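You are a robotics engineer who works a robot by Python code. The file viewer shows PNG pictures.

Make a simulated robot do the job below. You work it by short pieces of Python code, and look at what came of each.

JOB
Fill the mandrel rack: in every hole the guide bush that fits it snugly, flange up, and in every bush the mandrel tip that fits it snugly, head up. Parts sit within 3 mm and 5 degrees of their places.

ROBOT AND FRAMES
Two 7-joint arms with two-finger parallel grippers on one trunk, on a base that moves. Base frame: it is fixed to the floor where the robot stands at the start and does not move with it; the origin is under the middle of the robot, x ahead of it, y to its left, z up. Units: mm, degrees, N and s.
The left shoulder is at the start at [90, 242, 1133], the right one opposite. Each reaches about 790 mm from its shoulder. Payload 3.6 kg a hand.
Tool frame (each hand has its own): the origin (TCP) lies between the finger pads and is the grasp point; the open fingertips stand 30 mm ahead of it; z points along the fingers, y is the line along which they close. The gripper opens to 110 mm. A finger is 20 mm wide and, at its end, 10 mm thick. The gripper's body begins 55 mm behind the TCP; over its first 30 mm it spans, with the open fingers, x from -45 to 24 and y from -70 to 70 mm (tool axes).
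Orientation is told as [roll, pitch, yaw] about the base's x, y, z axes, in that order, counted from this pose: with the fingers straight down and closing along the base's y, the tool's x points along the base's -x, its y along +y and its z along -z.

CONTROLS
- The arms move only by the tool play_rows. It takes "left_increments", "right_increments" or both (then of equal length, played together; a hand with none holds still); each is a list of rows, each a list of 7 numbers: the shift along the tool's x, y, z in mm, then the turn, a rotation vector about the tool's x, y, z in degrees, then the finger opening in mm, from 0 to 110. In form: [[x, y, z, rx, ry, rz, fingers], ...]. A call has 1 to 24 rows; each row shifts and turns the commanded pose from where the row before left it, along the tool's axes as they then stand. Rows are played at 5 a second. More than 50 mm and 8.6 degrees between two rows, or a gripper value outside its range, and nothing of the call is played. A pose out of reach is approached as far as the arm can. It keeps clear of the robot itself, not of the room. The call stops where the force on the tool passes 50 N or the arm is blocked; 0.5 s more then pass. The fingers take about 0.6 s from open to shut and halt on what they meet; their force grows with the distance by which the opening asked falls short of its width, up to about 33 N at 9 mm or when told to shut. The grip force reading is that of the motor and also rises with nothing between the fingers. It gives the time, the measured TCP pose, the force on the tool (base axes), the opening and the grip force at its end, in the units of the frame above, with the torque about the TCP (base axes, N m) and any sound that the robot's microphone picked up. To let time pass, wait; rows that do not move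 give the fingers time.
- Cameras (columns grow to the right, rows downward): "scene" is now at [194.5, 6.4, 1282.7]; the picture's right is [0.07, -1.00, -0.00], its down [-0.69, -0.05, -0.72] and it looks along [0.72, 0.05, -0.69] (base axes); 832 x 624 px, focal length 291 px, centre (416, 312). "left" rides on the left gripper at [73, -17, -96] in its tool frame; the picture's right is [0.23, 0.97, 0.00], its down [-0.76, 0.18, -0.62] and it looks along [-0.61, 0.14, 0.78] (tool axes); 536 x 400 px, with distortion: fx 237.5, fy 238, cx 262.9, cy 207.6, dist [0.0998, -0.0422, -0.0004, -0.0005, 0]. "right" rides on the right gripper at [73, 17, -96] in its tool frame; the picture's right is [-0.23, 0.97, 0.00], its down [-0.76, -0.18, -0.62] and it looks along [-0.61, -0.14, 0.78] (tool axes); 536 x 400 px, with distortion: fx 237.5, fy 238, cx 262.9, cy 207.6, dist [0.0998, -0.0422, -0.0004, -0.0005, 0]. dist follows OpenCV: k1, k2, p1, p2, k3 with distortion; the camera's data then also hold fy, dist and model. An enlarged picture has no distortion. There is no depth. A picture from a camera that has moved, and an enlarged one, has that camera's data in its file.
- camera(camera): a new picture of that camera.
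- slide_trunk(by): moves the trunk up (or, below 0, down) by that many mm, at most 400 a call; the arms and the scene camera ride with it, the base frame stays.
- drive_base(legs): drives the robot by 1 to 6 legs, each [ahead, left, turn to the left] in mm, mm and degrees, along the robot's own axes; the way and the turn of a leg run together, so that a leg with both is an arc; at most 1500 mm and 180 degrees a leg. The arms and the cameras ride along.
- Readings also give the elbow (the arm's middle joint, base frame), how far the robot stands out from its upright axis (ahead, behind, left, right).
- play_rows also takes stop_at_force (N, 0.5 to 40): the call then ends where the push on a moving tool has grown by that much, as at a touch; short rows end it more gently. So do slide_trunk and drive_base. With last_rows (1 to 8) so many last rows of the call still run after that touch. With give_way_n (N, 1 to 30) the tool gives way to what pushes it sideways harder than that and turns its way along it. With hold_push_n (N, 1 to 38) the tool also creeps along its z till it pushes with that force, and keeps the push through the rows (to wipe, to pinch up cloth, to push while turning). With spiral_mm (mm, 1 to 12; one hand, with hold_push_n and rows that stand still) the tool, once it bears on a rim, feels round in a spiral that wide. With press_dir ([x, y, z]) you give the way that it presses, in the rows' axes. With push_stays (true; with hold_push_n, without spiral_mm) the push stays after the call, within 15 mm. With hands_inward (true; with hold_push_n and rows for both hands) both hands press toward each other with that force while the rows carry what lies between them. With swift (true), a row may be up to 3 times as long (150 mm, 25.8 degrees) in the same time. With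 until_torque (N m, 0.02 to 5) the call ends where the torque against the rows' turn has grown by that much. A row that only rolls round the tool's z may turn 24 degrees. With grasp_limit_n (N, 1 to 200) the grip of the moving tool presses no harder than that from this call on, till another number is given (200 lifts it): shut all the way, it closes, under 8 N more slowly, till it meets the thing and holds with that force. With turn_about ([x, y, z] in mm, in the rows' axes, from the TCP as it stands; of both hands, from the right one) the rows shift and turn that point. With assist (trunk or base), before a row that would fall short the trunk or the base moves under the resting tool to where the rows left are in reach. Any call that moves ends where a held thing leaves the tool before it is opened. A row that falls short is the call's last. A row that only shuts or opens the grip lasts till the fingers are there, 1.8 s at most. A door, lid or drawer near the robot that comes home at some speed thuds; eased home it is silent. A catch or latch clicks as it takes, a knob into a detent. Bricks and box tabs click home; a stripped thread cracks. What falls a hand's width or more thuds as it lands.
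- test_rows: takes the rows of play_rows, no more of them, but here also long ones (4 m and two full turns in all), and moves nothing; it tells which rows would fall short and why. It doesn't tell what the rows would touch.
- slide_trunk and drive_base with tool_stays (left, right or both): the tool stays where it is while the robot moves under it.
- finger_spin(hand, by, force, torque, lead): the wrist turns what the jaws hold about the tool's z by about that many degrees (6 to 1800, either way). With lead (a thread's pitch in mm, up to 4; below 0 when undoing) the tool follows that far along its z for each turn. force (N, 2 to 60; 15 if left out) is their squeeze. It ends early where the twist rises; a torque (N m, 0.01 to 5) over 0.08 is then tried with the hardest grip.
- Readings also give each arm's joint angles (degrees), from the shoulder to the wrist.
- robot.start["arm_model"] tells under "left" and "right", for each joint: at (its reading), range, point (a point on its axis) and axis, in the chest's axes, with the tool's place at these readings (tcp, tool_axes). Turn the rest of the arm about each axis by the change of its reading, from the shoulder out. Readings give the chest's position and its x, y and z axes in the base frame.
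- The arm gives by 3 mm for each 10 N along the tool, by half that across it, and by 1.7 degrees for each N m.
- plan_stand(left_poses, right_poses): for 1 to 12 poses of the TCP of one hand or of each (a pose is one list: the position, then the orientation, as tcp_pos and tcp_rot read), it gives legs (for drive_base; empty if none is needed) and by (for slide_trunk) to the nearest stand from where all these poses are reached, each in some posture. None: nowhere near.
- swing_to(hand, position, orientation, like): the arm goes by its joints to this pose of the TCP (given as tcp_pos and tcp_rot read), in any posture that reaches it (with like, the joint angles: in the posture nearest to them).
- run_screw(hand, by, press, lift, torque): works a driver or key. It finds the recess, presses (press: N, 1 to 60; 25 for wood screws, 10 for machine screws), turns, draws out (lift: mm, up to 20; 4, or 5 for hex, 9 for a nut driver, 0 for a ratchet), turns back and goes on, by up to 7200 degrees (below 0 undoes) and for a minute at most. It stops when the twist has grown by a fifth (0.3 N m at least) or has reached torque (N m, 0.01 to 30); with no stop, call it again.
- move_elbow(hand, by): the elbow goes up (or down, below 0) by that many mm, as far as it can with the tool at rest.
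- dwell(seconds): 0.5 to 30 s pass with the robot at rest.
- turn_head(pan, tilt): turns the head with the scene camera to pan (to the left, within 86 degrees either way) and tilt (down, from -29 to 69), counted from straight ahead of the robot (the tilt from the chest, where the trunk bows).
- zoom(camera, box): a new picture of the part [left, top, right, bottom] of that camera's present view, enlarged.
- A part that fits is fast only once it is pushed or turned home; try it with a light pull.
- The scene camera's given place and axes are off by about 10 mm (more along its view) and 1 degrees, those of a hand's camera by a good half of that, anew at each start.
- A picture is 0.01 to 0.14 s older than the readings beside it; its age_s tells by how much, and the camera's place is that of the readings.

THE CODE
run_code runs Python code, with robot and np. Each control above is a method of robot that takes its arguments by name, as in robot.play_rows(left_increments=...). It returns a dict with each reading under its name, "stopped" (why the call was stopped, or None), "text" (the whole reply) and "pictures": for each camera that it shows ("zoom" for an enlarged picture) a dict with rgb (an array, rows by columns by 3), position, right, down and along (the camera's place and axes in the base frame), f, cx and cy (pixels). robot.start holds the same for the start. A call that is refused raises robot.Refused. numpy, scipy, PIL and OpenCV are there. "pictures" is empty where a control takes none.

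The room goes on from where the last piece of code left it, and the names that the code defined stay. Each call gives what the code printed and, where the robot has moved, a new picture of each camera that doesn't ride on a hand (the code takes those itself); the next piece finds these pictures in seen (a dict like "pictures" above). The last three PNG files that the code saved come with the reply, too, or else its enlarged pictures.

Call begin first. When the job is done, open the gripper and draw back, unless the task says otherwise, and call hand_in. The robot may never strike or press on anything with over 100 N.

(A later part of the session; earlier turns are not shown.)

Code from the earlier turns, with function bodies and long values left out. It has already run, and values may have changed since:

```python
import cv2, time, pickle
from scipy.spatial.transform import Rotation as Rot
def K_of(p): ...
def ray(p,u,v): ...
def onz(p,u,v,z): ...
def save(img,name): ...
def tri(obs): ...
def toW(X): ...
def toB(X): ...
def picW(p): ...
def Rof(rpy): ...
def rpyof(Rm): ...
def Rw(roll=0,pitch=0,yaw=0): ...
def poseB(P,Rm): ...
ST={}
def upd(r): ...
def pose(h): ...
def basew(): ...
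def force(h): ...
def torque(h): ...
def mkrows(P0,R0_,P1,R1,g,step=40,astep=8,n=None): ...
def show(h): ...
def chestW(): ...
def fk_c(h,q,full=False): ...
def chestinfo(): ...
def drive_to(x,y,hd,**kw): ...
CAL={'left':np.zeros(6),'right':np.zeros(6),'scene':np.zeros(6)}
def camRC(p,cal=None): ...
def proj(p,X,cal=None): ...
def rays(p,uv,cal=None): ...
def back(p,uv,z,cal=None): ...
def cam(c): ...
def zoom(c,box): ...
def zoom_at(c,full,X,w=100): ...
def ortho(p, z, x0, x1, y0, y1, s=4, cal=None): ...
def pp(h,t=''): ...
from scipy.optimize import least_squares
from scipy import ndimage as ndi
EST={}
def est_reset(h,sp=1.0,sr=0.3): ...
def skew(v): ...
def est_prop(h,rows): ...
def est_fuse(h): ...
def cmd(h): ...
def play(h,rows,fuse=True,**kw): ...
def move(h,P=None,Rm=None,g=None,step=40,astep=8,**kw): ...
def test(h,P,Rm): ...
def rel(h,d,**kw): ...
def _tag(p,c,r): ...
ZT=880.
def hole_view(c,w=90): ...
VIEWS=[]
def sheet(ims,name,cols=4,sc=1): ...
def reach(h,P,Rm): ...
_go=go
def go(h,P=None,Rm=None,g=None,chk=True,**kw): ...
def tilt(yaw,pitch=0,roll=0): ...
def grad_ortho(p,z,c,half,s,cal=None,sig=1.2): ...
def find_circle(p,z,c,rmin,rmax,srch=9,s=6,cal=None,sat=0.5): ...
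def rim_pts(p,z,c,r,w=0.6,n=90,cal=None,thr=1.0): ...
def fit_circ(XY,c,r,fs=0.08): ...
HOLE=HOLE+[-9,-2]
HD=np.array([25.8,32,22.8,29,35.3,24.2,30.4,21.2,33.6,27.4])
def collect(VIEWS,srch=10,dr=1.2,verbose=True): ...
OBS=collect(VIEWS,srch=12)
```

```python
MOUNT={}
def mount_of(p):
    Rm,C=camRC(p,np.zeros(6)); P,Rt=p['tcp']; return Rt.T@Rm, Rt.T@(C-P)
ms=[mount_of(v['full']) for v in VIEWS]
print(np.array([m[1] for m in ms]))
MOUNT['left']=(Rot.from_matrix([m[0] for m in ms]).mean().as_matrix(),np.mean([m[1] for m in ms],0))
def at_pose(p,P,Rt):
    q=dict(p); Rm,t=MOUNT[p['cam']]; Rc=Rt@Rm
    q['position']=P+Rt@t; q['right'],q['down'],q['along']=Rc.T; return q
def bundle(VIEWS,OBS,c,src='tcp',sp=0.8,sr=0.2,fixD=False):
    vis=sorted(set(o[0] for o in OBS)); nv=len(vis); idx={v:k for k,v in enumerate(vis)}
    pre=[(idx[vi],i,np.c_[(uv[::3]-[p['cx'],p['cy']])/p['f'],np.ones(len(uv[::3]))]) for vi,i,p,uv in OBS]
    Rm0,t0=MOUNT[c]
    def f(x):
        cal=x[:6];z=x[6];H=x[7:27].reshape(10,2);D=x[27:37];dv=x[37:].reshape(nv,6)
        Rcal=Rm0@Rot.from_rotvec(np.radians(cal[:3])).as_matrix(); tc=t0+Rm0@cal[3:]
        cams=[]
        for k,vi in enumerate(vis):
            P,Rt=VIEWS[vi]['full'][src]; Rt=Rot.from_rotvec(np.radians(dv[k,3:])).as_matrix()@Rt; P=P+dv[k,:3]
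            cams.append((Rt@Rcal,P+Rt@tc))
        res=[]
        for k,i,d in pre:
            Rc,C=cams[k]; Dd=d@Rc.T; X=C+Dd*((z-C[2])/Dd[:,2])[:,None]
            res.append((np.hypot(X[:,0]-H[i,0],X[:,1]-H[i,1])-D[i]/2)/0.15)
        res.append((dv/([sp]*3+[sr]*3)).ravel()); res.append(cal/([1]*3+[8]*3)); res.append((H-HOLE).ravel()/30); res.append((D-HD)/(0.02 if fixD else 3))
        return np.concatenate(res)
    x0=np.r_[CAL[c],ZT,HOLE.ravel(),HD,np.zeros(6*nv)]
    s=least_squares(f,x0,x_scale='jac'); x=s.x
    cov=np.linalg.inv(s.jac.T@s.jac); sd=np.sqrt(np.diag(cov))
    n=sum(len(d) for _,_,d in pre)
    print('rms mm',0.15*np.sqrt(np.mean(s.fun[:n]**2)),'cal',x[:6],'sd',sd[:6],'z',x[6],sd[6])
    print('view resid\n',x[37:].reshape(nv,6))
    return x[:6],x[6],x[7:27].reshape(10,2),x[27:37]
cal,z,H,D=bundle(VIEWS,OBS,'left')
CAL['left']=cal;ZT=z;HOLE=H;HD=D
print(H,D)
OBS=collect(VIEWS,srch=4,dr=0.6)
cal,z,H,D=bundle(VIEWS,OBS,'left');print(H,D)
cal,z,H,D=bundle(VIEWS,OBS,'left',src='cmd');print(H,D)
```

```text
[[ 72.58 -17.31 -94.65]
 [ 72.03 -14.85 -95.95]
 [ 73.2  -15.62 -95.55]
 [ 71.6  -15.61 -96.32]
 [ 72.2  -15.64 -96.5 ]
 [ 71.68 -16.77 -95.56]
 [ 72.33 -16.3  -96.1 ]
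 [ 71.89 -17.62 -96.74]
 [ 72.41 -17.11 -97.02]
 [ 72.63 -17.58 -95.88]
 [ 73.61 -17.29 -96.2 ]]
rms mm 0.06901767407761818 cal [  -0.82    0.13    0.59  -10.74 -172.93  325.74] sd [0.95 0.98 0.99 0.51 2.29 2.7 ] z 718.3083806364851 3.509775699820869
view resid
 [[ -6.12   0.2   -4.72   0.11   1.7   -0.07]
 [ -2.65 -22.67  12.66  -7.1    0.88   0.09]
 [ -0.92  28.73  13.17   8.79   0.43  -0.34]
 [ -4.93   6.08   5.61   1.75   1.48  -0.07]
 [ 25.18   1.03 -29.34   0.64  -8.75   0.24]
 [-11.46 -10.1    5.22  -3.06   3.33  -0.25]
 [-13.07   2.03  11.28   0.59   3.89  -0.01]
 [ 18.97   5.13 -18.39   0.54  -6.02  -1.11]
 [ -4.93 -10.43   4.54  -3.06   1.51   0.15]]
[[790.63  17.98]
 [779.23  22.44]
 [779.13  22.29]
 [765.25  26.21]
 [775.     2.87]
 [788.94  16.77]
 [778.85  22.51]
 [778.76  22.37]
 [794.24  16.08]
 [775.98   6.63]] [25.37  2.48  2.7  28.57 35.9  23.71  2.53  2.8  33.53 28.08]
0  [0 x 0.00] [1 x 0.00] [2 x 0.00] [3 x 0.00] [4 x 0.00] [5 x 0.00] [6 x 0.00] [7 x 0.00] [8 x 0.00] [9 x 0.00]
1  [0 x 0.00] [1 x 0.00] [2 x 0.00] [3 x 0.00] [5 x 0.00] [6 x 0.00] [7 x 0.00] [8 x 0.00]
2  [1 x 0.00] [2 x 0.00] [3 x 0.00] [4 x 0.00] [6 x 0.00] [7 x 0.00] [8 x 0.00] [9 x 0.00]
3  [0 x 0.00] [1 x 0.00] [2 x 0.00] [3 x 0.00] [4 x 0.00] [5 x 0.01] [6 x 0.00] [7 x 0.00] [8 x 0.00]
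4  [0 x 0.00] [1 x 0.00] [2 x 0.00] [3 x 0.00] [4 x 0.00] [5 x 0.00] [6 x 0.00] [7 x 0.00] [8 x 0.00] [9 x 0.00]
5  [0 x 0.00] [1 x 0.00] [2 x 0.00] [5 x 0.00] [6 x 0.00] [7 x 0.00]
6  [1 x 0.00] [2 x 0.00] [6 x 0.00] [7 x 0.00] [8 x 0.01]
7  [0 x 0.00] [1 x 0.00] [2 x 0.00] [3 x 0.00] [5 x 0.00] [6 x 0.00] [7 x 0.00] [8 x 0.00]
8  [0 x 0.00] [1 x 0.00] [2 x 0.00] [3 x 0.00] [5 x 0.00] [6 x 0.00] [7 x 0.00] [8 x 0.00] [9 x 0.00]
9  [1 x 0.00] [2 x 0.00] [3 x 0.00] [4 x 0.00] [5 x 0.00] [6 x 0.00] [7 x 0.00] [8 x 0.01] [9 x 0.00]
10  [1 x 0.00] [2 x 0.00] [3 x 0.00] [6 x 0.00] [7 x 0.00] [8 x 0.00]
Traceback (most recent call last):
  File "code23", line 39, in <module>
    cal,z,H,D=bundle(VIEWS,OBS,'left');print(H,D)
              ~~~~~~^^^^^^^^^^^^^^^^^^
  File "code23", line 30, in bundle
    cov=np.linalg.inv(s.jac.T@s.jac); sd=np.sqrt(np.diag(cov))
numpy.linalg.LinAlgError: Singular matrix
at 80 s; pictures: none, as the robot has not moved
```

```python
HOLE=np.array([[844.5,162.5],[841.5,89.7],[839,16.8],[836.2,-56],[833.5,-128.6],[769.6,164.4],[766.2,92.2],[764.4,19.8],[761.2,-53],[758.7,-125]])+[-9,-2]
HD=np.array([25.8,32,22.8,29,35.3,24.2,30.4,21.2,33.6,27.4]); ZT=880.; CAL['left']=np.zeros(6)
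OBS=collect(VIEWS,srch=12,verbose=False)
def bundle(VIEWS,OBS,c,src='tcp',sp=0.8,sr=0.2,fixD=False):
    vis=sorted(set(o[0] for o in OBS)); nv=len(vis); idx={v:k for k,v in enumerate(vis)}
    pre=[(idx[vi],i,np.c_[(uv[::3]-[p['cx'],p['cy']])/p['f'],np.ones(len(uv[::3]))]) for vi,i,p,uv in OBS]
    Rm0,t0=MOUNT[c]
    def f(x):
        cal=x[:6];z=x[6];H=x[7:27].reshape(10,2);D=x[27:37];dv=x[37:].reshape(nv,6)
        Rcal=Rm0@Rot.from_rotvec(np.radians(cal[:3])).as_matrix(); tc=t0+Rm0@cal[3:]
        cams=[]
        for k,vi in enumerate(vis):
            P,Rt=VIEWS[vi]['full'][src]; Rt=Rot.from_rotvec(np.radians(dv[k,3:])).as_matrix()@Rt; P=P+dv[k,:3]
            cams.append((Rt@Rcal,P+Rt@tc))
        res=[]
        for k,i,d in pre:
            Rc,C=cams[k]; Dd=d@Rc.T; X=C+Dd*((z-C[2])/Dd[:,2])[:,None]
            res.append((np.hypot(X[:,0]-H[i,0],X[:,1]-H[i,1])-D[i]/2)/0.15*200/(C[2]-z))
        res.append((dv/([sp]*3+[sr]*3)).ravel()); res.append(cal/([1]*3+[8]*3)); res.append((H-HOLE).ravel()/30); res.append((D-HD)/(0.02 if fixD else 3))
        return np.concatenate(res)
    x0=np.r_[CAL[c],ZT,HOLE.ravel(),HD,np.zeros(6*nv)]
    s=least_squares(f,x0,x_scale='jac'); x=s.x
    cov=np.linalg.inv(s.jac.T@s.jac); sd=np.sqrt(np.diag(cov))
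    n=sum(len(d) for _,_,d in pre)
    print('rms mm',0.15*np.sqrt(np.mean(s.fun[:n]**2)),'cal',x[:6],'sd',sd[:6],'z',x[6],sd[6])
    print('view resid\n',x[37:].reshape(nv,6))
    return x[:6],x[6],x[7:27].reshape(10,2),x[27:37]
cal,z,H,D=bundle(VIEWS,OBS,'left')
print(H,D)
assert abs(z-880)<20
CAL['left']=cal;ZT=z;HOLE=H;HD=D
OBS=collect(VIEWS,srch=4,dr=0.6)
cal,z,H,D=bundle(VIEWS,OBS,'left');print(H,D)
cal,z,H,D=bundle(VIEWS,OBS,'left',src='cmd');print(H,D)
```

```text
rms mm 0.041987110811223964 cal [ 0.33  0.5  -0.16 -4.44 -1.66 -7.01] sd [0.07 0.19 0.24 0.55 1.37 1.88] z 890.2384033448078 2.0689331670870676
view resid
 [[-0.27 -1.07 -1.06 -0.   -0.03  0.09]
 [ 0.05  0.67 -0.21 -0.14  0.05 -0.04]
 [-0.84  0.47  0.37 -0.06  0.07  0.06]
 [-0.25  0.67  0.13 -0.08  0.09  0.06]
 [ 0.67 -0.42  0.59 -0.13 -0.03 -0.11]
 [ 0.13  0.21 -0.22  0.16 -0.02  0.07]
 [ 0.53 -0.47  0.01  0.06  0.03 -0.03]
 [-0.2   0.4   0.21 -0.12  0.13 -0.04]
 [ 0.21 -0.44  0.18 -0.07 -0.11  0.04]]
[[ 827.09  151.54]
 [ 824.99   81.5 ]
 [ 822.94   11.51]
 [ 820.88  -58.49]
 [ 818.83 -128.49]
 [ 755.1   153.71]
 [ 753.03   83.66]
 [ 750.95   13.65]
 [ 748.92  -56.38]
 [ 746.85 -126.41]] [25.01 31.03 22.08 28.06 34.03 23.52 29.55 20.59 32.56 26.58]
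0  [0 -0.6 0.3 d25.0 n90] [1 -0.6 0.5 d31.0 n90] [2 -0.5 0.6 d22.0 n90] [3 x 0.32] [4 -0.4 0.9 d33.9 n90] [5 -0.5 0.3 d23.5 n90] [6 -0.4 0.4 d29.5 n80] [7 -0.3 0.6 d20.6 n90] [8 -0.3 0.7 d32.5 n73] [9 -0.3 0.8 d26.5 n85]
1  [0 0.3 0.8 d25.1 n90] [1 0.3 0.8 d31.1 n90] [2 x 0.11] [3 0.2 0.7 d28.1 n90] [5 0.3 0.8 d23.6 n90] [6 0.3 0.8 d29.6 n77] [7 0.3 0.8 d20.6 n81] [8 0.2 0.7 d32.6 n63]
2  [1 -0.0 0.4 d30.9 n90] [2 -0.1 0.6 d22.0 n90] [3 -0.0 1.0 d27.9 n90] [4 -0.1 1.4 d33.8 n80] [6 0.3 0.4 d29.5 n76] [7 0.3 0.6 d20.5 n90] [8 0.3 1.0 d32.4 n90] [9 0.3 1.4 d26.4 n90]
3  [0 x 0.04] [1 0.7 0.8 d31.1 n90] [2 0.8 0.7 d22.1 n90] [3 0.8 0.7 d28.1 n69] [4 0.8 0.7 d34.0 n80] [5 0.6 0.8 d23.6 n90] [6 0.7 0.6 d29.6 n90] [7 0.7 0.6 d20.6 n90] [8 0.8 0.6 d32.6 n66]
4  [0 x 0.06] [1 0.0 0.7 d31.0 n89] [2 -0.0 0.7 d22.0 n90] [3 x 0.22] [4 -0.1 0.8 d34.0 n90] [5 0.1 0.5 d23.5 n90] [6 0.1 0.7 d29.5 n83] [7 0.0 0.8 d20.6 n88] [8 -0.0 0.8 d32.5 n85] [9 -0.1 0.8 d26.6 n90]
5  [0 0.6 0.3 d25.0 n90] [1 0.6 0.3 d31.0 n90] [2 0.6 0.4 d22.1 n90] [5 x 0.17] [6 0.6 0.3 d29.5 n90] [7 0.7 0.3 d20.6 n90]
6  [1 -0.4 0.6 d31.0 n90] [2 -0.5 0.6 d22.1 n90] [6 -0.4 0.6 d29.5 n90] [7 -0.4 0.6 d20.6 n89] [8 x 0.45]
7  [0 1.1 -0.3 d24.9 n90] [1 1.1 -0.3 d31.0 n90] [2 1.2 -0.2 d22.1 n90] [3 x 0.47] [5 1.0 -0.3 d23.4 n90] [6 1.1 -0.3 d29.4 n84] [7 1.1 -0.2 d20.5 n90] [8 1.2 -0.3 d32.6 n76]
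8  [0 x 0.00] [1 0.4 0.9 d31.1 n70] [2 0.3 0.7 d22.2 n59] [3 x 0.45] [5 0.2 1.0 d23.5 n90] [6 0.2 0.9 d29.6 n90] [7 0.1 0.8 d20.6 n89] [8 0.0 0.6 d32.6 n66] [9 -0.1 0.4 d26.7 n53]
9  [1 x 0.37] [2 x 0.44] [3 -0.2 1.3 d28.2 n49] [4 -0.1 1.0 d34.2 n53] [5 -0.8 1.9 d23.6 n52] [6 x 0.40] [7 -0.6 1.5 d20.6 n90] [8 -0.6 1.2 d32.7 n87] [9 x 0.39]
10  [1 -0.4 2.3 d31.0 n53] [2 -0.3 2.4 d22.0 n90] [3 -0.3 2.6 d27.9 n90] [6 -0.4 2.2 d29.5 n56] [7 -0.3 2.3 d20.5 n90] [8 -0.2 2.6 d32.4 n90]
rms mm 0.04293992333501635 cal [ 0.3   0.48 -0.14 -4.27 -1.79 -6.81] sd [0.06 0.19 0.24 0.51 1.26 1.84] z 890.1932307695067 2.005214855081615
view resid
 [[-0.32 -1.06 -1.06 -0.   -0.03  0.1 ]
 [ 0.06  0.61 -0.2  -0.13  0.04 -0.02]
 [-0.92  0.55  0.38 -0.05  0.06  0.07]
 [-0.24  0.69  0.13 -0.09  0.09  0.08]
 [ 0.61 -0.43  0.58 -0.12 -0.06 -0.1 ]
 [ 0.21  0.22 -0.2   0.14 -0.02  0.09]
 [ 0.64 -0.34  0.04  0.03  0.02 -0.01]
 [-0.05  0.55  0.19 -0.14  0.12 -0.01]
 [-0.08 -0.16  0.57 -0.03  0.07  0.04]
 [-0.01 -0.33 -0.62  0.04  0.03 -0.19]
 [ 0.1  -0.31  0.2  -0.04 -0.13  0.06]]
[[ 827.11  151.56]
 [ 825.01   81.57]
 [ 822.94   11.63]
 [ 820.87  -58.32]
 [ 818.81 -128.28]
 [ 755.16  153.71]
 [ 753.09   83.72]
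 [ 751.     13.79]
 [ 748.95  -56.17]
 [ 746.86 -126.15]] [24.99 31.01 22.06 28.04 34.02 23.49 29.53 20.56 32.53 26.56]
rms mm 0.04300781462947483 cal [ 0.37  0.44 -0.12 -4.32 -2.06 -5.05] sd [0.06 0.19 0.24 0.51 1.27 1.84] z 889.7400548824039 2.0067272815884922
view resid
 [[-0.87 -0.62 -0.89  0.05  0.02 -0.06]
 [ 0.31 -0.18 -0.95  0.15  0.06 -0.05]
 [-0.38  0.02  0.83  0.04  0.13 -0.07]
 [-0.36  0.43  0.36 -0.13 -0.17  0.05]
 [ 1.01 -0.04  1.38 -0.28  0.02 -0.01]
 [ 0.67  0.33 -0.57 -0.07 -0.09  0.06]
 [-0.11 -0.49 -0.17  0.25 -0.11 -0.04]
 [-0.47  0.8  -0.78  0.01  0.15  0.04]
 [ 0.   -0.33  0.47 -0.06 -0.04  0.  ]
 [-0.12 -0.11 -0.12 -0.07 -0.07  0.12]
 [ 0.33  0.2   0.44 -0.05 -0.25  0.11]]
[[ 827.09  150.86]
 [ 824.91   81.25]
 [ 822.76   11.7 ]
 [ 820.62  -57.86]
 [ 818.47 -127.42]
 [ 755.54  153.1 ]
 [ 753.39   83.49]
 [ 751.22   13.94]
 [ 749.09  -55.64]
 [ 746.93 -125.21]] [24.86 30.84 21.94 27.89 33.83 23.36 29.37 20.45 32.35 26.41]
at 80 s; pictures: none, as the robot has not moved
```

```python
cal,z,H,D=bundle(VIEWS,OBS,'left'); CAL['left']=cal;ZT=z;HOLE=H
HD=np.array([25,31,22,28,34,23.5,29.5,20.5,32.5,26.5])
go('left',[788,48,960],Rw(0,0,180),g=0)
go('left',[788,48,932],Rw(0,0,180))
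upd(robot.dwell(seconds=0.5)); f0=force('left'); show('left')
for k in range(16):
    rel('left',[0,0,-1]); upd(robot.dwell(seconds=0.5)); f=force('left')-f0
    print(cmd('left')[0],pose('left')[0],f)
    if f[2]>5: break
rel('left',[0,0,40])
```

```text
rms mm 0.04293992333501635 cal [ 0.3   0.48 -0.14 -4.27 -1.79 -6.81] sd [0.06 0.19 0.24 0.51 1.26 1.84] z 890.1932307695067 2.005214855081615
view resid
 [[-0.32 -1.06 -1.06 -0.   -0.03  0.1 ]
 [ 0.06  0.61 -0.2  -0.13  0.04 -0.02]
 [-0.92  0.55  0.38 -0.05  0.06  0.07]
 [-0.24  0.69  0.13 -0.09  0.09  0.08]
 [ 0.61 -0.43  0.58 -0.12 -0.06 -0.1 ]
 [ 0.21  0.22 -0.2   0.14 -0.02  0.09]
 [ 0.64 -0.34  0.04  0.03  0.02 -0.01]
 [-0.05  0.55  0.19 -0.14  0.12 -0.01]
 [-0.08 -0.16  0.57 -0.03  0.07  0.04]
 [-0.01 -0.33 -0.62  0.04  0.03 -0.19]
 [ 0.1  -0.31  0.2  -0.04 -0.13  0.06]]
left P [787.78  48.25 933.  ] rpy [   0.1    0.1 -179.8] F [ 0.43  0.13 -0.3 ] T [ 0.06 -0.02  0.  ] gap 0.0 gf 25.5
[788.01  48.01 931.04] [788.34  47.95 930.6 ] [-0.04 -1.13 -0.7 ]
[787.95  47.94 930.04] [787.25  47.21 930.1 ] [ 0.49 -0.23  1.  ]
[787.94  47.87 929.02] [787.82  47.05 928.7 ] [ 0.57 -0.02  0.4 ]
[788.09  47.86 927.99] [789.96  47.69 927.7 ] [ 0.05 -0.64  0.2 ]
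[788.09  47.77 926.93] [788.16  46.68 926.1 ] [-0.36 -0.34  0.6 ]
[788.18  47.73 925.99] [789.38  47.14 926.7 ] [-0.71 -0.12  0.1 ]
[788.19  47.67 924.97] [788.28  45.97 924.8 ] [-0.78  0.1   0.5 ]
[788.21  47.56 923.99] [788.49  46.04 924.2 ] [ 0.28 -0.01 -0.1 ]
[788.26  47.45 923.02] [788.77  45.89 923.4 ] [ 0.41 -0.44  0.2 ]
[788.24  47.42 922.  ] [787.89  47.12 921.7 ] [-0.13  0.43  0.6 ]
[788.35  47.45 921.03] [789.97  47.97 921.3 ] [ 0.21 -0.22  0.4 ]
[788.37  47.46 920.13] [789.03  47.36 921.2 ] [ 0.12 -0.71  0.2 ]
[788.41  47.45 919.26] [788.06  47.96 919.6 ] [-0.98  0.46  2.1 ]
[788.39  47.48 918.34] [788.06  47.96 919.6 ] [-1.79  1.47  3.7 ]
[788.4   47.48 917.34] [787.92  48.11 919.6 ] [ 1.55 -0.05  8.5 ]
at 99 s; pictures: scene
```

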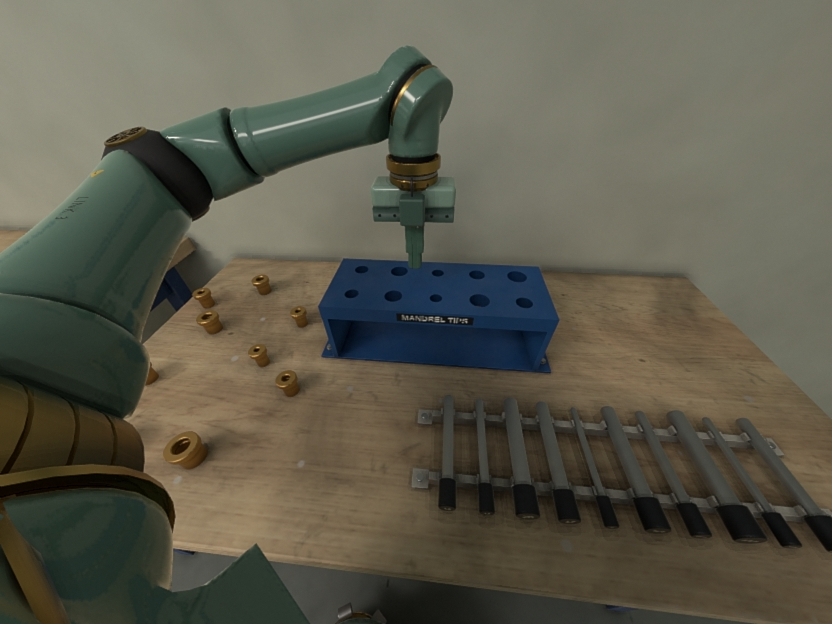

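```python
ZT=890.
go('left',[788,100,990],Rw(0,0,90),g=110)
BV=[]
for P,o in [([780,400,980],(0,0,60)),([900,380,980],(0,0,20))]:
    go('left',P,Rw(*o)); BV.append(cam('left')); print(ST['left_joint angles'],toW(ST['left_elbow']))
save(cv2.resize(BV[0]['rgb'],None,fx=1.6,fy=1.6),'a.png');save(cv2.resize(BV[1]['rgb'],None,fx=1.6,fy=1.6),'b.png')
save(np.hstack([ortho(p,798,480,1080,180,620,1.5) for p in BV]),'c.png')
```

```text
[123.8, 103.7, -82.8, 99.7, -154.9, 153.5, -154.2] [ 541.48  506.29 1051.9 ]
Traceback (most recent call last):
  File "code26", line 6, in <module>
    go('left',P,Rw(*o)); BV.append(cam('left')); print(ST['left_joint angles'],toW(ST['left_elbow']))
    ~~^^^^^^^^^^^^^^^^^
  File "code20", line 11, in go
    if not ok: raise RuntimeError('unreachable: '+t)
               ^^^^^^^^^^^^^^^^^^^^^^^^^^^^^^^^^^^^^
RuntimeError: unreachable: left hand would fall short: row 5 (row 5: joint 7 at its end (1 is at the shoulder); short by 12.0 mm and 4.0 degrees; another posture of the arm reaches the last pose; with assist the robot looks for a place from which the rows are in reach)
at 104 s; pictures: scene
```

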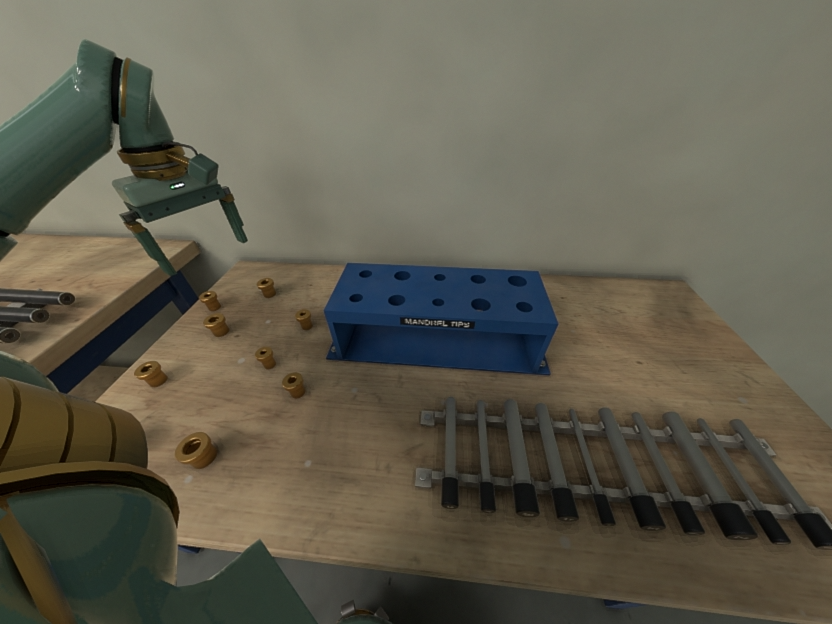

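```python
for P,o in [([900,380,980],(0,0,90)),([880,330,990],(0,0,180)),([680,380,1010],(0,0,180))]:
    try: go('left',P,Rw(*o))
    except RuntimeError as e: print(e); continue
    BV.append(cam('left')); print(ST['left_joint angles'],toW(ST['left_elbow']))
sheet([p['rgb'] for p in BV],'a.png',2,1.3)
save(np.hstack([ortho(p,798,440,1080,160,640,1) for p in BV]),'c.png')
```

```text
[123.2, 82.2, -86.4, 67.1, -151.3, 141.3, -126.4] [ 631.61  436.46 1076.2 ]
[112.8, 82.0, -73.5, 77.5, -154.7, 148.1, -30.5] [ 637.04  440.32 1075.2 ]
[99.7, 118.7, -54.5, 119.4, -132.6, 149.0, -20.5] [ 465.38  529.62 1081.5 ]
at 110 s; pictures: scene, a.png, c.png
```

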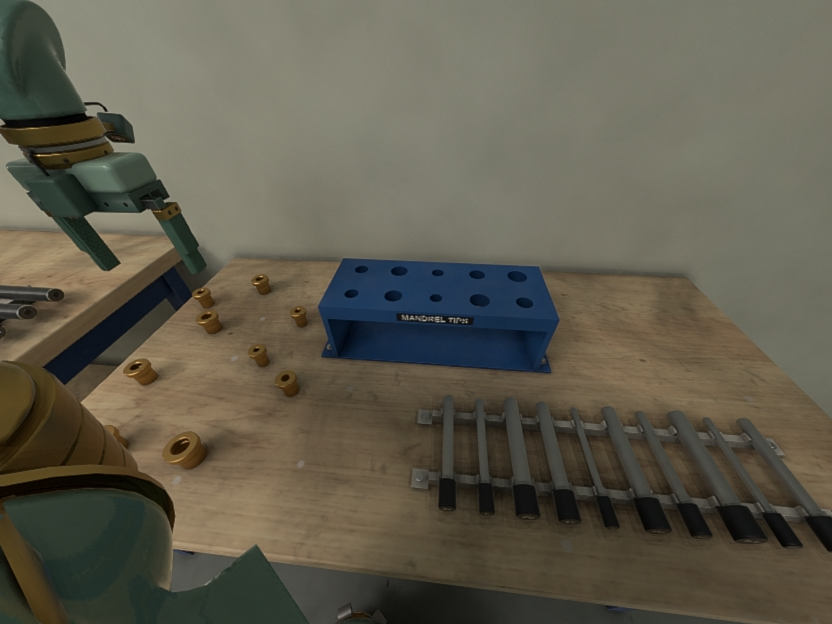

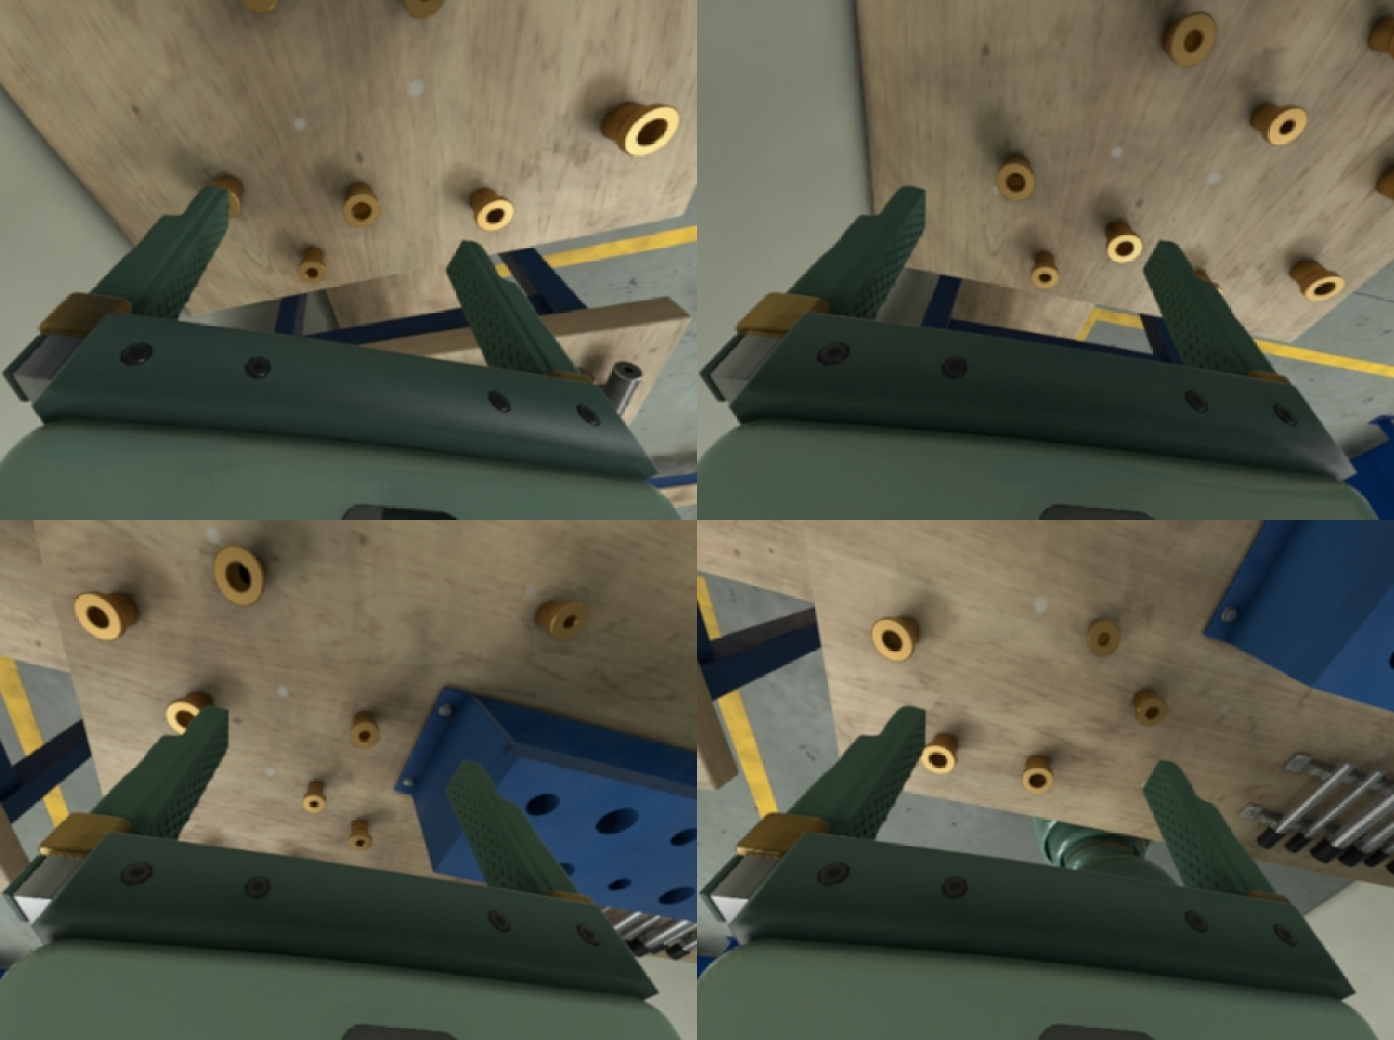

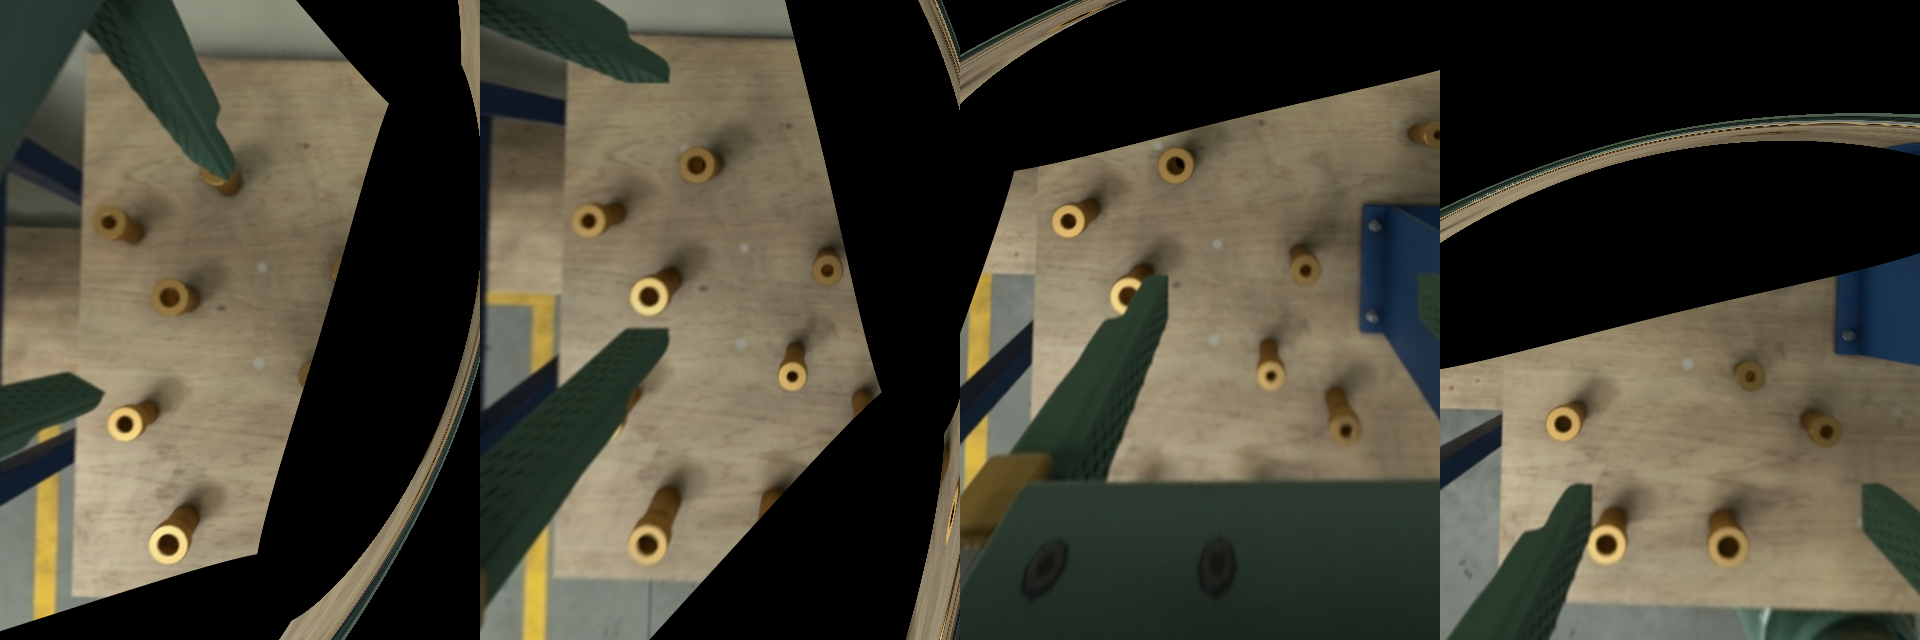

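```python
BU={'A':[916,423],'B':[860,531],'C':[784,471],'D':[656,516],'E':[536,472],'F':[533,352],'G':[704,329],'H':[650,254],'I':[810,294],'J':[946,164]}
BU={k:np.array(v,float) for k,v in BU.items()}
ZB=798.
BZ={k:[] for k in BU}
def vis(c,u,v): return 25<u<511 and 20<v<(225+ (u-100)*0.11 if c=='left' else 225+(436-u)*0.11)
def bush_view(c='left',keys=None):
    F=cam(c); ims=[]
    for k,xy in BU.items():
        if keys and k not in keys: continue
        X=[*xy,ZB-12]
        Rm,C=camRC(F)
        if ((np.array(X)-C)@Rm)[2]<0.55*np.linalg.norm(np.array(X)-C): continue
        u,v=proj(F,X)[0]
        if vis(c,u,v):
            p=zoom_at(c,F,X,90); BZ[k].append(p); im=p['rgb'].copy(); cv2.putText(im,k,(10,30),0,1,(255,255,255),2); ims.append(im)
    return ims
ims=bush_view()
go('left',[660,400,950],Rw(0,0,180))
ims+=bush_view()
sheet(ims,'a.png',4,0.85)
```

```text
at 111 s; pictures: scene, a.png
```

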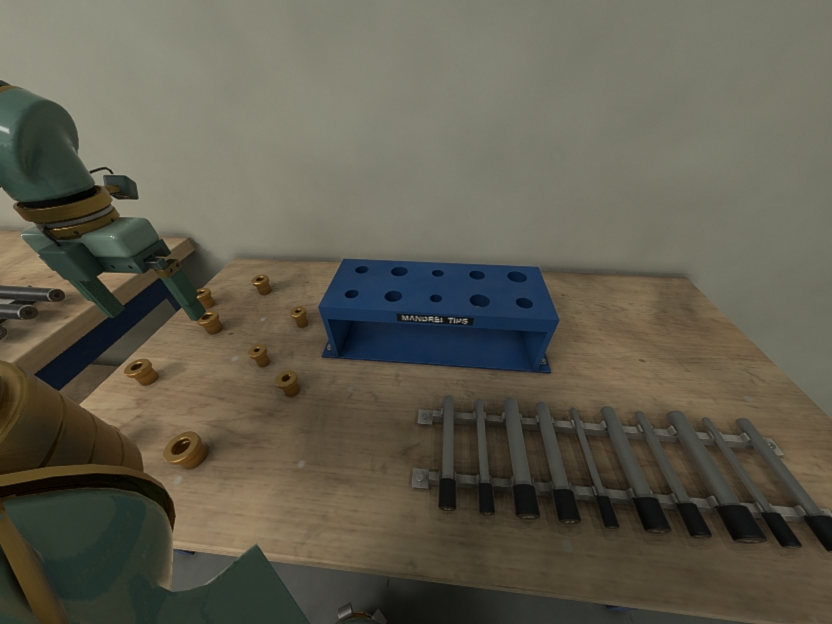

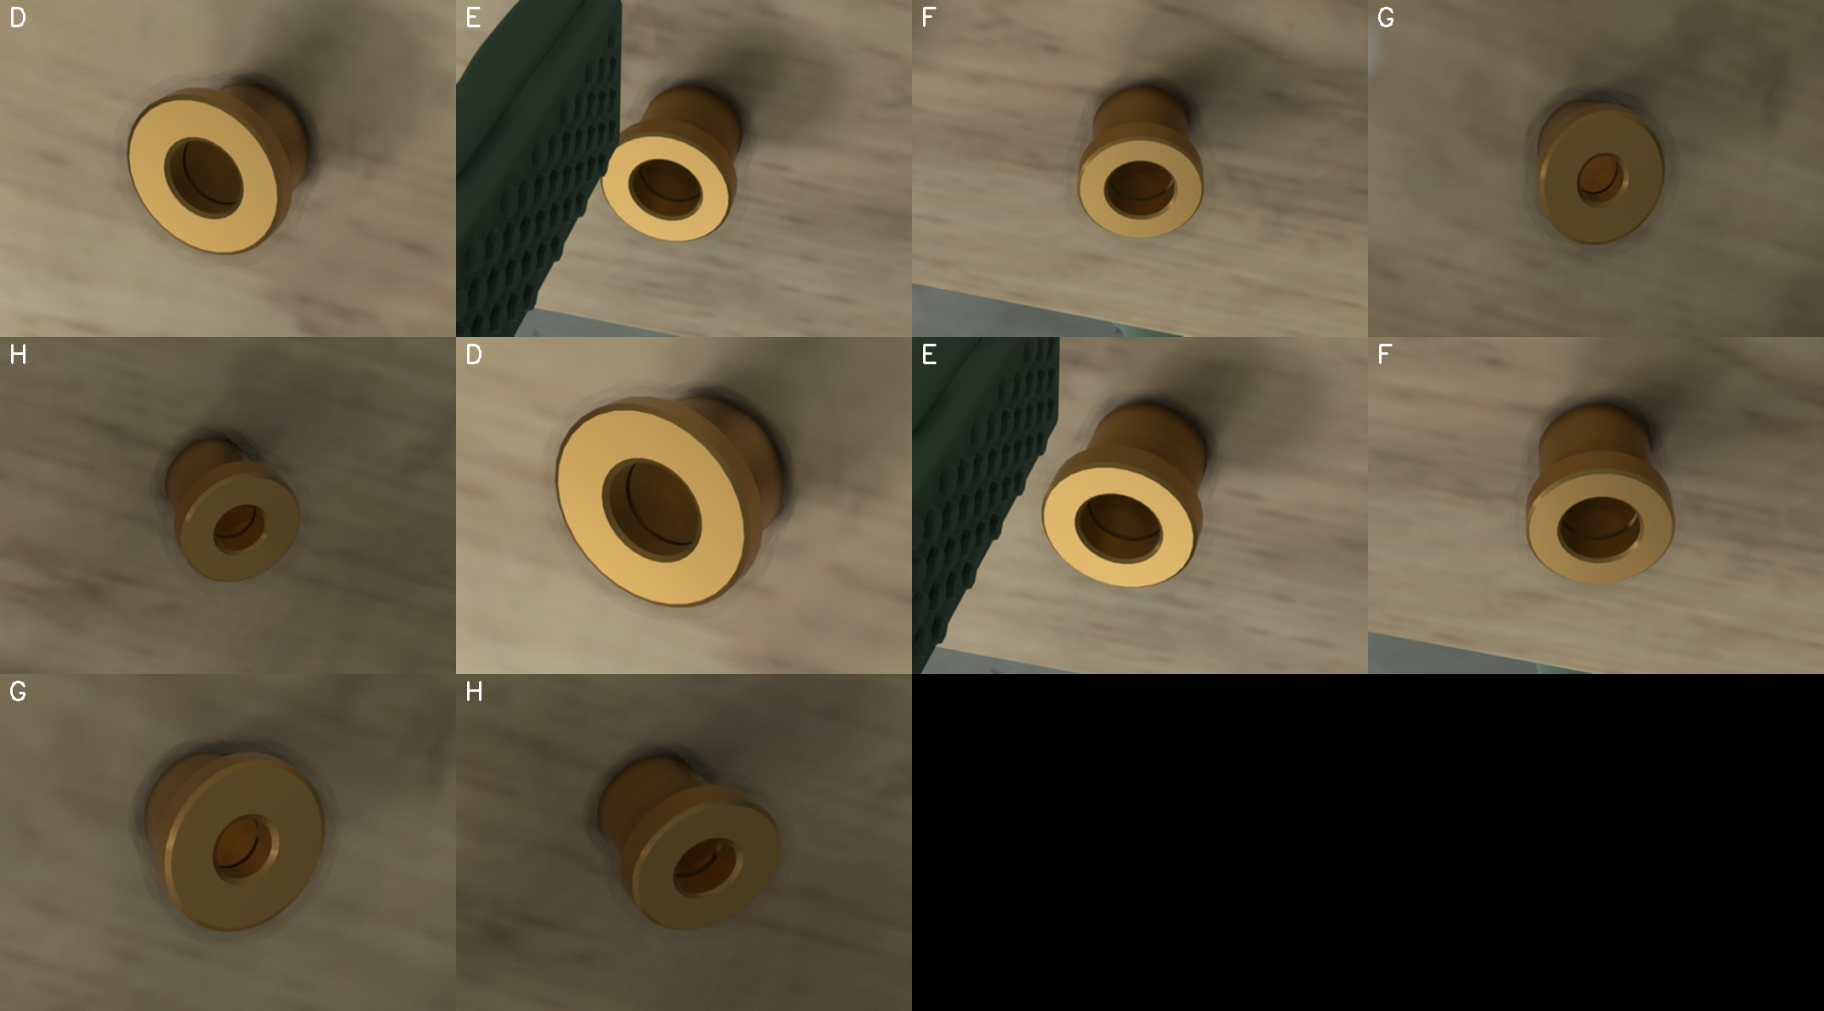

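```python
ims=[]
for P,o in [([760,400,960],(0,0,180)),([860,460,950],(0,0,180)),([900,430,950],(0,0,110)),([920,300,960],(0,0,180)),([935,230,975],(0,0,270)),([860,300,975],(0,0,240))]:
    try: go('left',P,Rw(*o))
    except RuntimeError as e: print(P,o,e); continue
    ims+=bush_view(); print(ST['left_joint angles'],toW(ST['left_elbow']))
sheet(ims,'a.png',6,0.55)
print({k:len(v) for k,v in BZ.items()})
```

```text
[100.1, 110.9, -66.4, 106.1, -132.5, 134.4, -18.3] [ 509.92  519.45 1067.8 ]
[87.9, 95.9, -55.7, 71.8, -142.1, 133.4, -38.3] [ 583.38  486.51 1067.3 ]
[84.2, 85.0, -45.4, 62.9, -155.7, 139.3, -113.4] [ 623.68  449.87 1054.  ]
[106.9, 73.8, -70.2, 67.3, -151.3, 139.2, -26.0] [ 664.92  404.78 1061.4 ]
[118.1, 63.9, -84.9, 61.9, -143.4, 135.0, 72.3] [ 687.26  354.56 1087.3 ]
[123.4, 84.0, -87.8, 86.8, -143.1, 139.6, 44.3] [ 629.58  443.88 1071.6 ]
{'A': 3, 'B': 3, 'C': 4, 'D': 4, 'E': 3, 'F': 2, 'G': 6, 'H': 4, 'I': 5, 'J': 3}
at 122 s; pictures: scene, a.png
```

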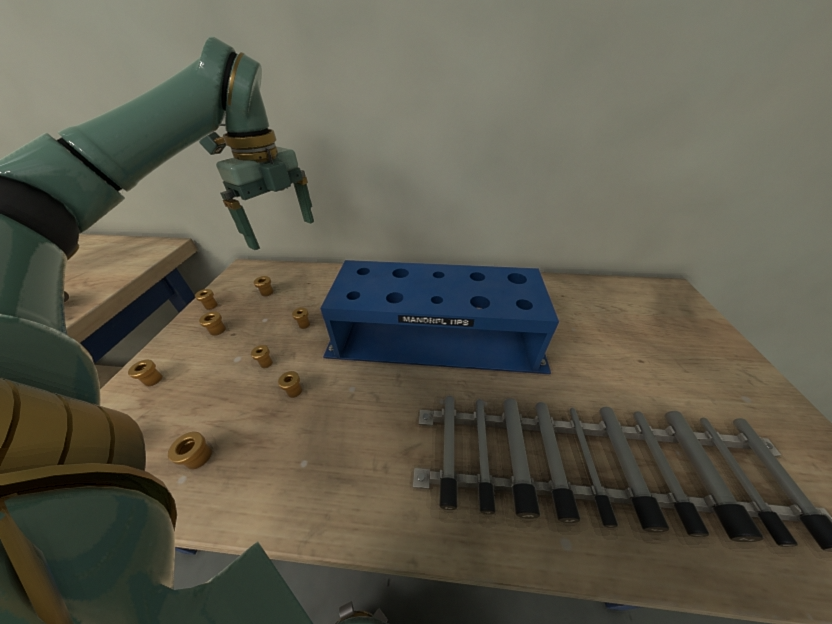

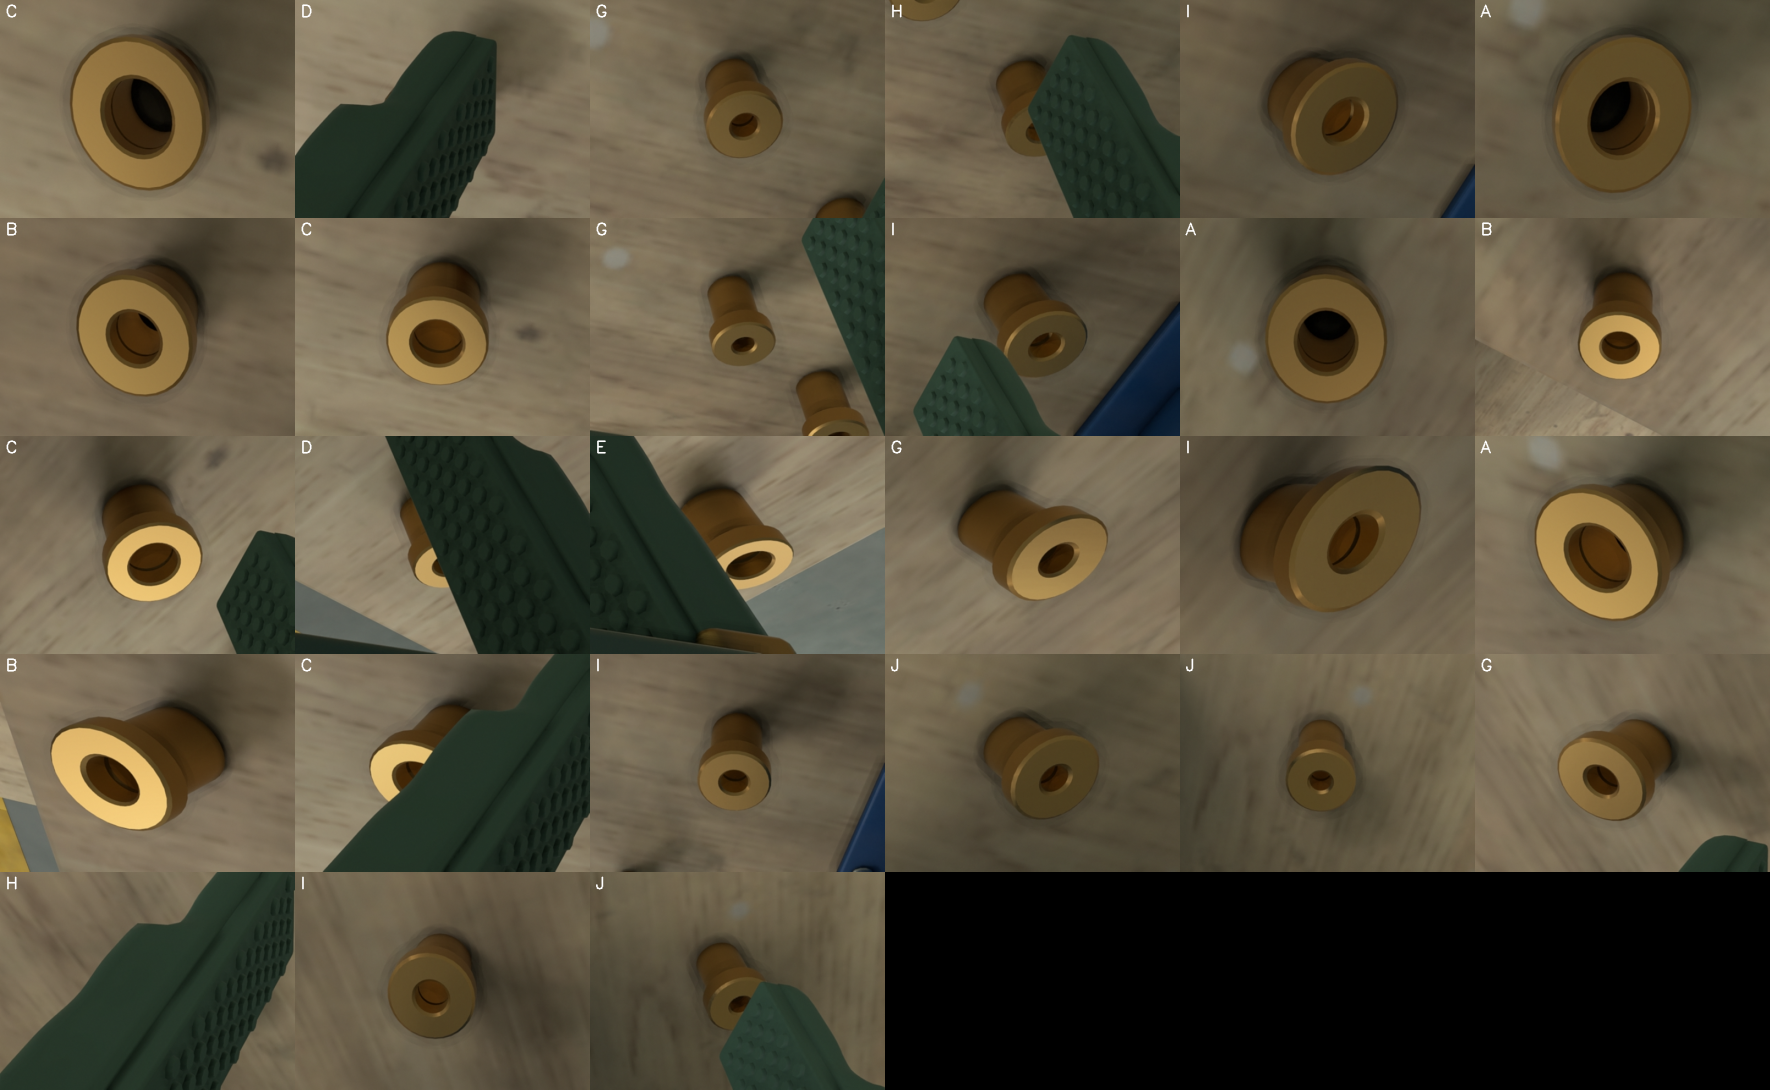

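```python
def sample(p,X,cal=None):
    sh=X.shape[:-1]; uv=proj(p,X.reshape(-1,3),cal).reshape(*sh,2).astype(np.float32)-0.5
    if 'f32' not in p: p['f32']=cv2.GaussianBlur(p['rgb'].astype(np.float32),(0,0),0.7)
    return cv2.remap(p['f32'],uv[...,0],uv[...,1],cv2.INTER_LINEAR)
def ring_fit(p,z,c0,srch=6):
    # coarse: most uniform ring, then edges
    best=None; th=np.linspace(0,2*np.pi,40,endpoint=False)
    c,r,sc=find_circle(p,z,c0,12,20.5,srch=srch,s=4,sat=1.5)
    for it in range(3):
        n=90; th=np.linspace(0,2*np.pi,n,endpoint=False); rr=np.arange(2,24,0.04)
        X=np.stack([c[0]+np.cos(th)[:,None]*rr,c[1]+np.sin(th)[:,None]*rr,np.full((n,len(rr)),z)],-1)
        S=sample(p,X); jm=np.searchsorted(rr,r-4.2)
        ref=S[:,jm-15:jm+15].mean(1); med=np.median(ref,0); good=np.linalg.norm(ref-med,axis=1)<0.2*np.linalg.norm(med)
        d=np.linalg.norm(S-ref[:,None],axis=2); g=np.linalg.norm(ndi.gaussian_filter1d(S,2.5,axis=1,order=1),axis=2)
        thr=max(7,0.06*np.linalg.norm(med)); po=[];pi=[]
        for k in range(n):
            if not good[k]: continue
            o=np.nonzero(d[k,jm:]>thr)[0]; i=np.nonzero(d[k,:jm][::-1]>thr)[0]
            if len(o):
                j=jm+o[0]; a=max(j-3,0); j=a+np.argmax(g[k,a:j+9]); po.append(X[k,j])
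            if len(i):
                j=jm-1-i[0]; a=max(j-8,0); j=a+np.argmax(g[k,a:j+4]); pi.append(X[k,j])
        if len(po)<40 or len(pi)<40: return None
        po=np.array(po);pi=np.array(pi)
        s=least_squares(lambda v:np.r_[np.hypot(po[:,0]-v[0],po[:,1]-v[1])-v[2],np.hypot(pi[:,0]-v[0],pi[:,1]-v[1])-v[3]],[c[0],c[1],np.median(np.hypot(*(po[:,:2]-c).T)),np.median(np.hypot(*(pi[:,:2]-c).T))],loss='cauchy',f_scale=0.08)
        c=s.x[:2]; r=s.x[2]+0.5
    return c,2*s.x[2],2*s.x[3],(np.abs(s.fun)<0.2).sum()/180
BF={}
for k in BU:
    BF[k]=[]
    for p in BZ[k]:
        o=ring_fit(p,ZB,BU[k])
        if o is not None and o[3]>0.5:
            BF[k].append((p,o)); print(k,o[0],'Do %.2f Di %.2f q %.2f'%o[1:],camRC(p)[1])
    if len(BF[k])>1:
        A=np.zeros((3,3));b=np.zeros(3)
        for p,o in BF[k]:
            C=camRC(p)[1]; d=np.r_[o[0],ZB]-C; d/=np.linalg.norm(d); M=np.eye(3)-np.outer(d,d);A+=M;b+=M@C
        print('   tri',np.linalg.solve(A,b))
```

```text
A [914.23 424.2 ] Do 35.01 Di 19.69 q 0.82 [ 937.74  481.73 1048.77]
A [915.01 424.91] Do 35.14 Di 19.71 q 1.00 [ 947.07  366.84 1050.62]
A [913.63 425.68] Do 35.21 Di 19.72 q 1.00 [ 998.29  325.33 1061.  ]
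   tri [914.73 424.62 800.42]
B [858.69 532.03] Do 32.04 Di 16.64 q 1.00 [ 937.74  481.73 1048.77]
B [859.14 533.14] Do 32.15 Di 16.65 q 1.00 [ 947.07  366.84 1050.62]
B [857.54 534.14] Do 32.27 Di 16.67 q 1.00 [ 998.29  325.33 1061.  ]
   tri [859.87 531.18 801.49]
C [782.79 471.27] Do 36.60 Di 21.19 q 1.00 [ 835.06  422.49 1061.08]
C [783.09 471.65] Do 36.47 Di 21.08 q 1.00 [ 937.74  481.73 1048.77]
C [783.25 472.44] Do 36.71 Di 21.13 q 1.00 [ 947.07  366.84 1050.62]
   tri [783.17 471.73 798.26]
D [655.79 516.99] Do 33.57 Di 18.10 q 1.00 [ 758.73  405.43 1111.11]
D [656.94 517.19] Do 33.55 Di 18.12 q 1.00 [ 735.65  422.85 1051.62]
   tri [669.62 501.99 839.47]
E [535.08 473.65] Do 38.01 Di 22.61 q 0.96 [ 758.73  405.43 1111.11]
E [536.21 473.73] Do 38.08 Di 22.58 q 1.00 [ 735.65  422.85 1051.62]
   tri [524.73 476.74 783.45]
G [703.26 329.01] Do 27.51 Di 12.17 q 0.81 [ 758.73  405.43 1111.11]
G [704.54 329.34] Do 27.50 Di 12.17 q 0.84 [ 735.65  422.85 1051.62]
G [702.75 327.92] Do 27.54 Di 12.12 q 0.89 [ 835.06  422.49 1061.08]
G [703.37 328.87] Do 27.38 Di 12.15 q 0.83 [ 937.74  481.73 1048.77]
G [703.12 328.87] Do 27.61 Di 12.14 q 0.99 [ 947.07  366.84 1050.62]
G [700.67 327.15] Do 27.53 Di 12.13 q 0.97 [ 878.15  377.76 1075.2 ]
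   tri [703.59 328.85 799.15]
H [647.69 253.22] Do 30.61 Di 15.14 q 0.66 [ 758.73  405.43 1111.11]
H [649.17 253.51] Do 30.57 Di 15.15 q 0.81 [ 735.65  422.85 1051.62]
   tri [648.61 253.64 798.51]
I [808.81 292.61] Do 29.06 Di 13.71 q 0.84 [ 835.06  422.49 1061.08]
I [808.83 293.49] Do 28.99 Di 13.61 q 0.89 [ 937.74  481.73 1048.77]
I [809.2  293.58] Do 29.19 Di 13.73 q 0.82 [ 947.07  366.84 1050.62]
I [807.76 294.17] Do 29.12 Di 13.67 q 0.95 [ 998.29  325.33 1061.  ]
I [806.61 292.17] Do 29.01 Di 13.66 q 0.79 [ 878.15  377.76 1075.2 ]
   tri [808.4  293.37 798.49]
J [944.82 160.7 ] Do 26.15 Di 10.70 q 0.83 [ 998.29  325.33 1061.  ]
J [944.07 160.61] Do 25.93 Di 10.59 q 0.82 [ 913.88  307.27 1074.26]
   tri [944.34 159.31 795.68]
at 122 s; pictures: none, as the robot has not moved
```

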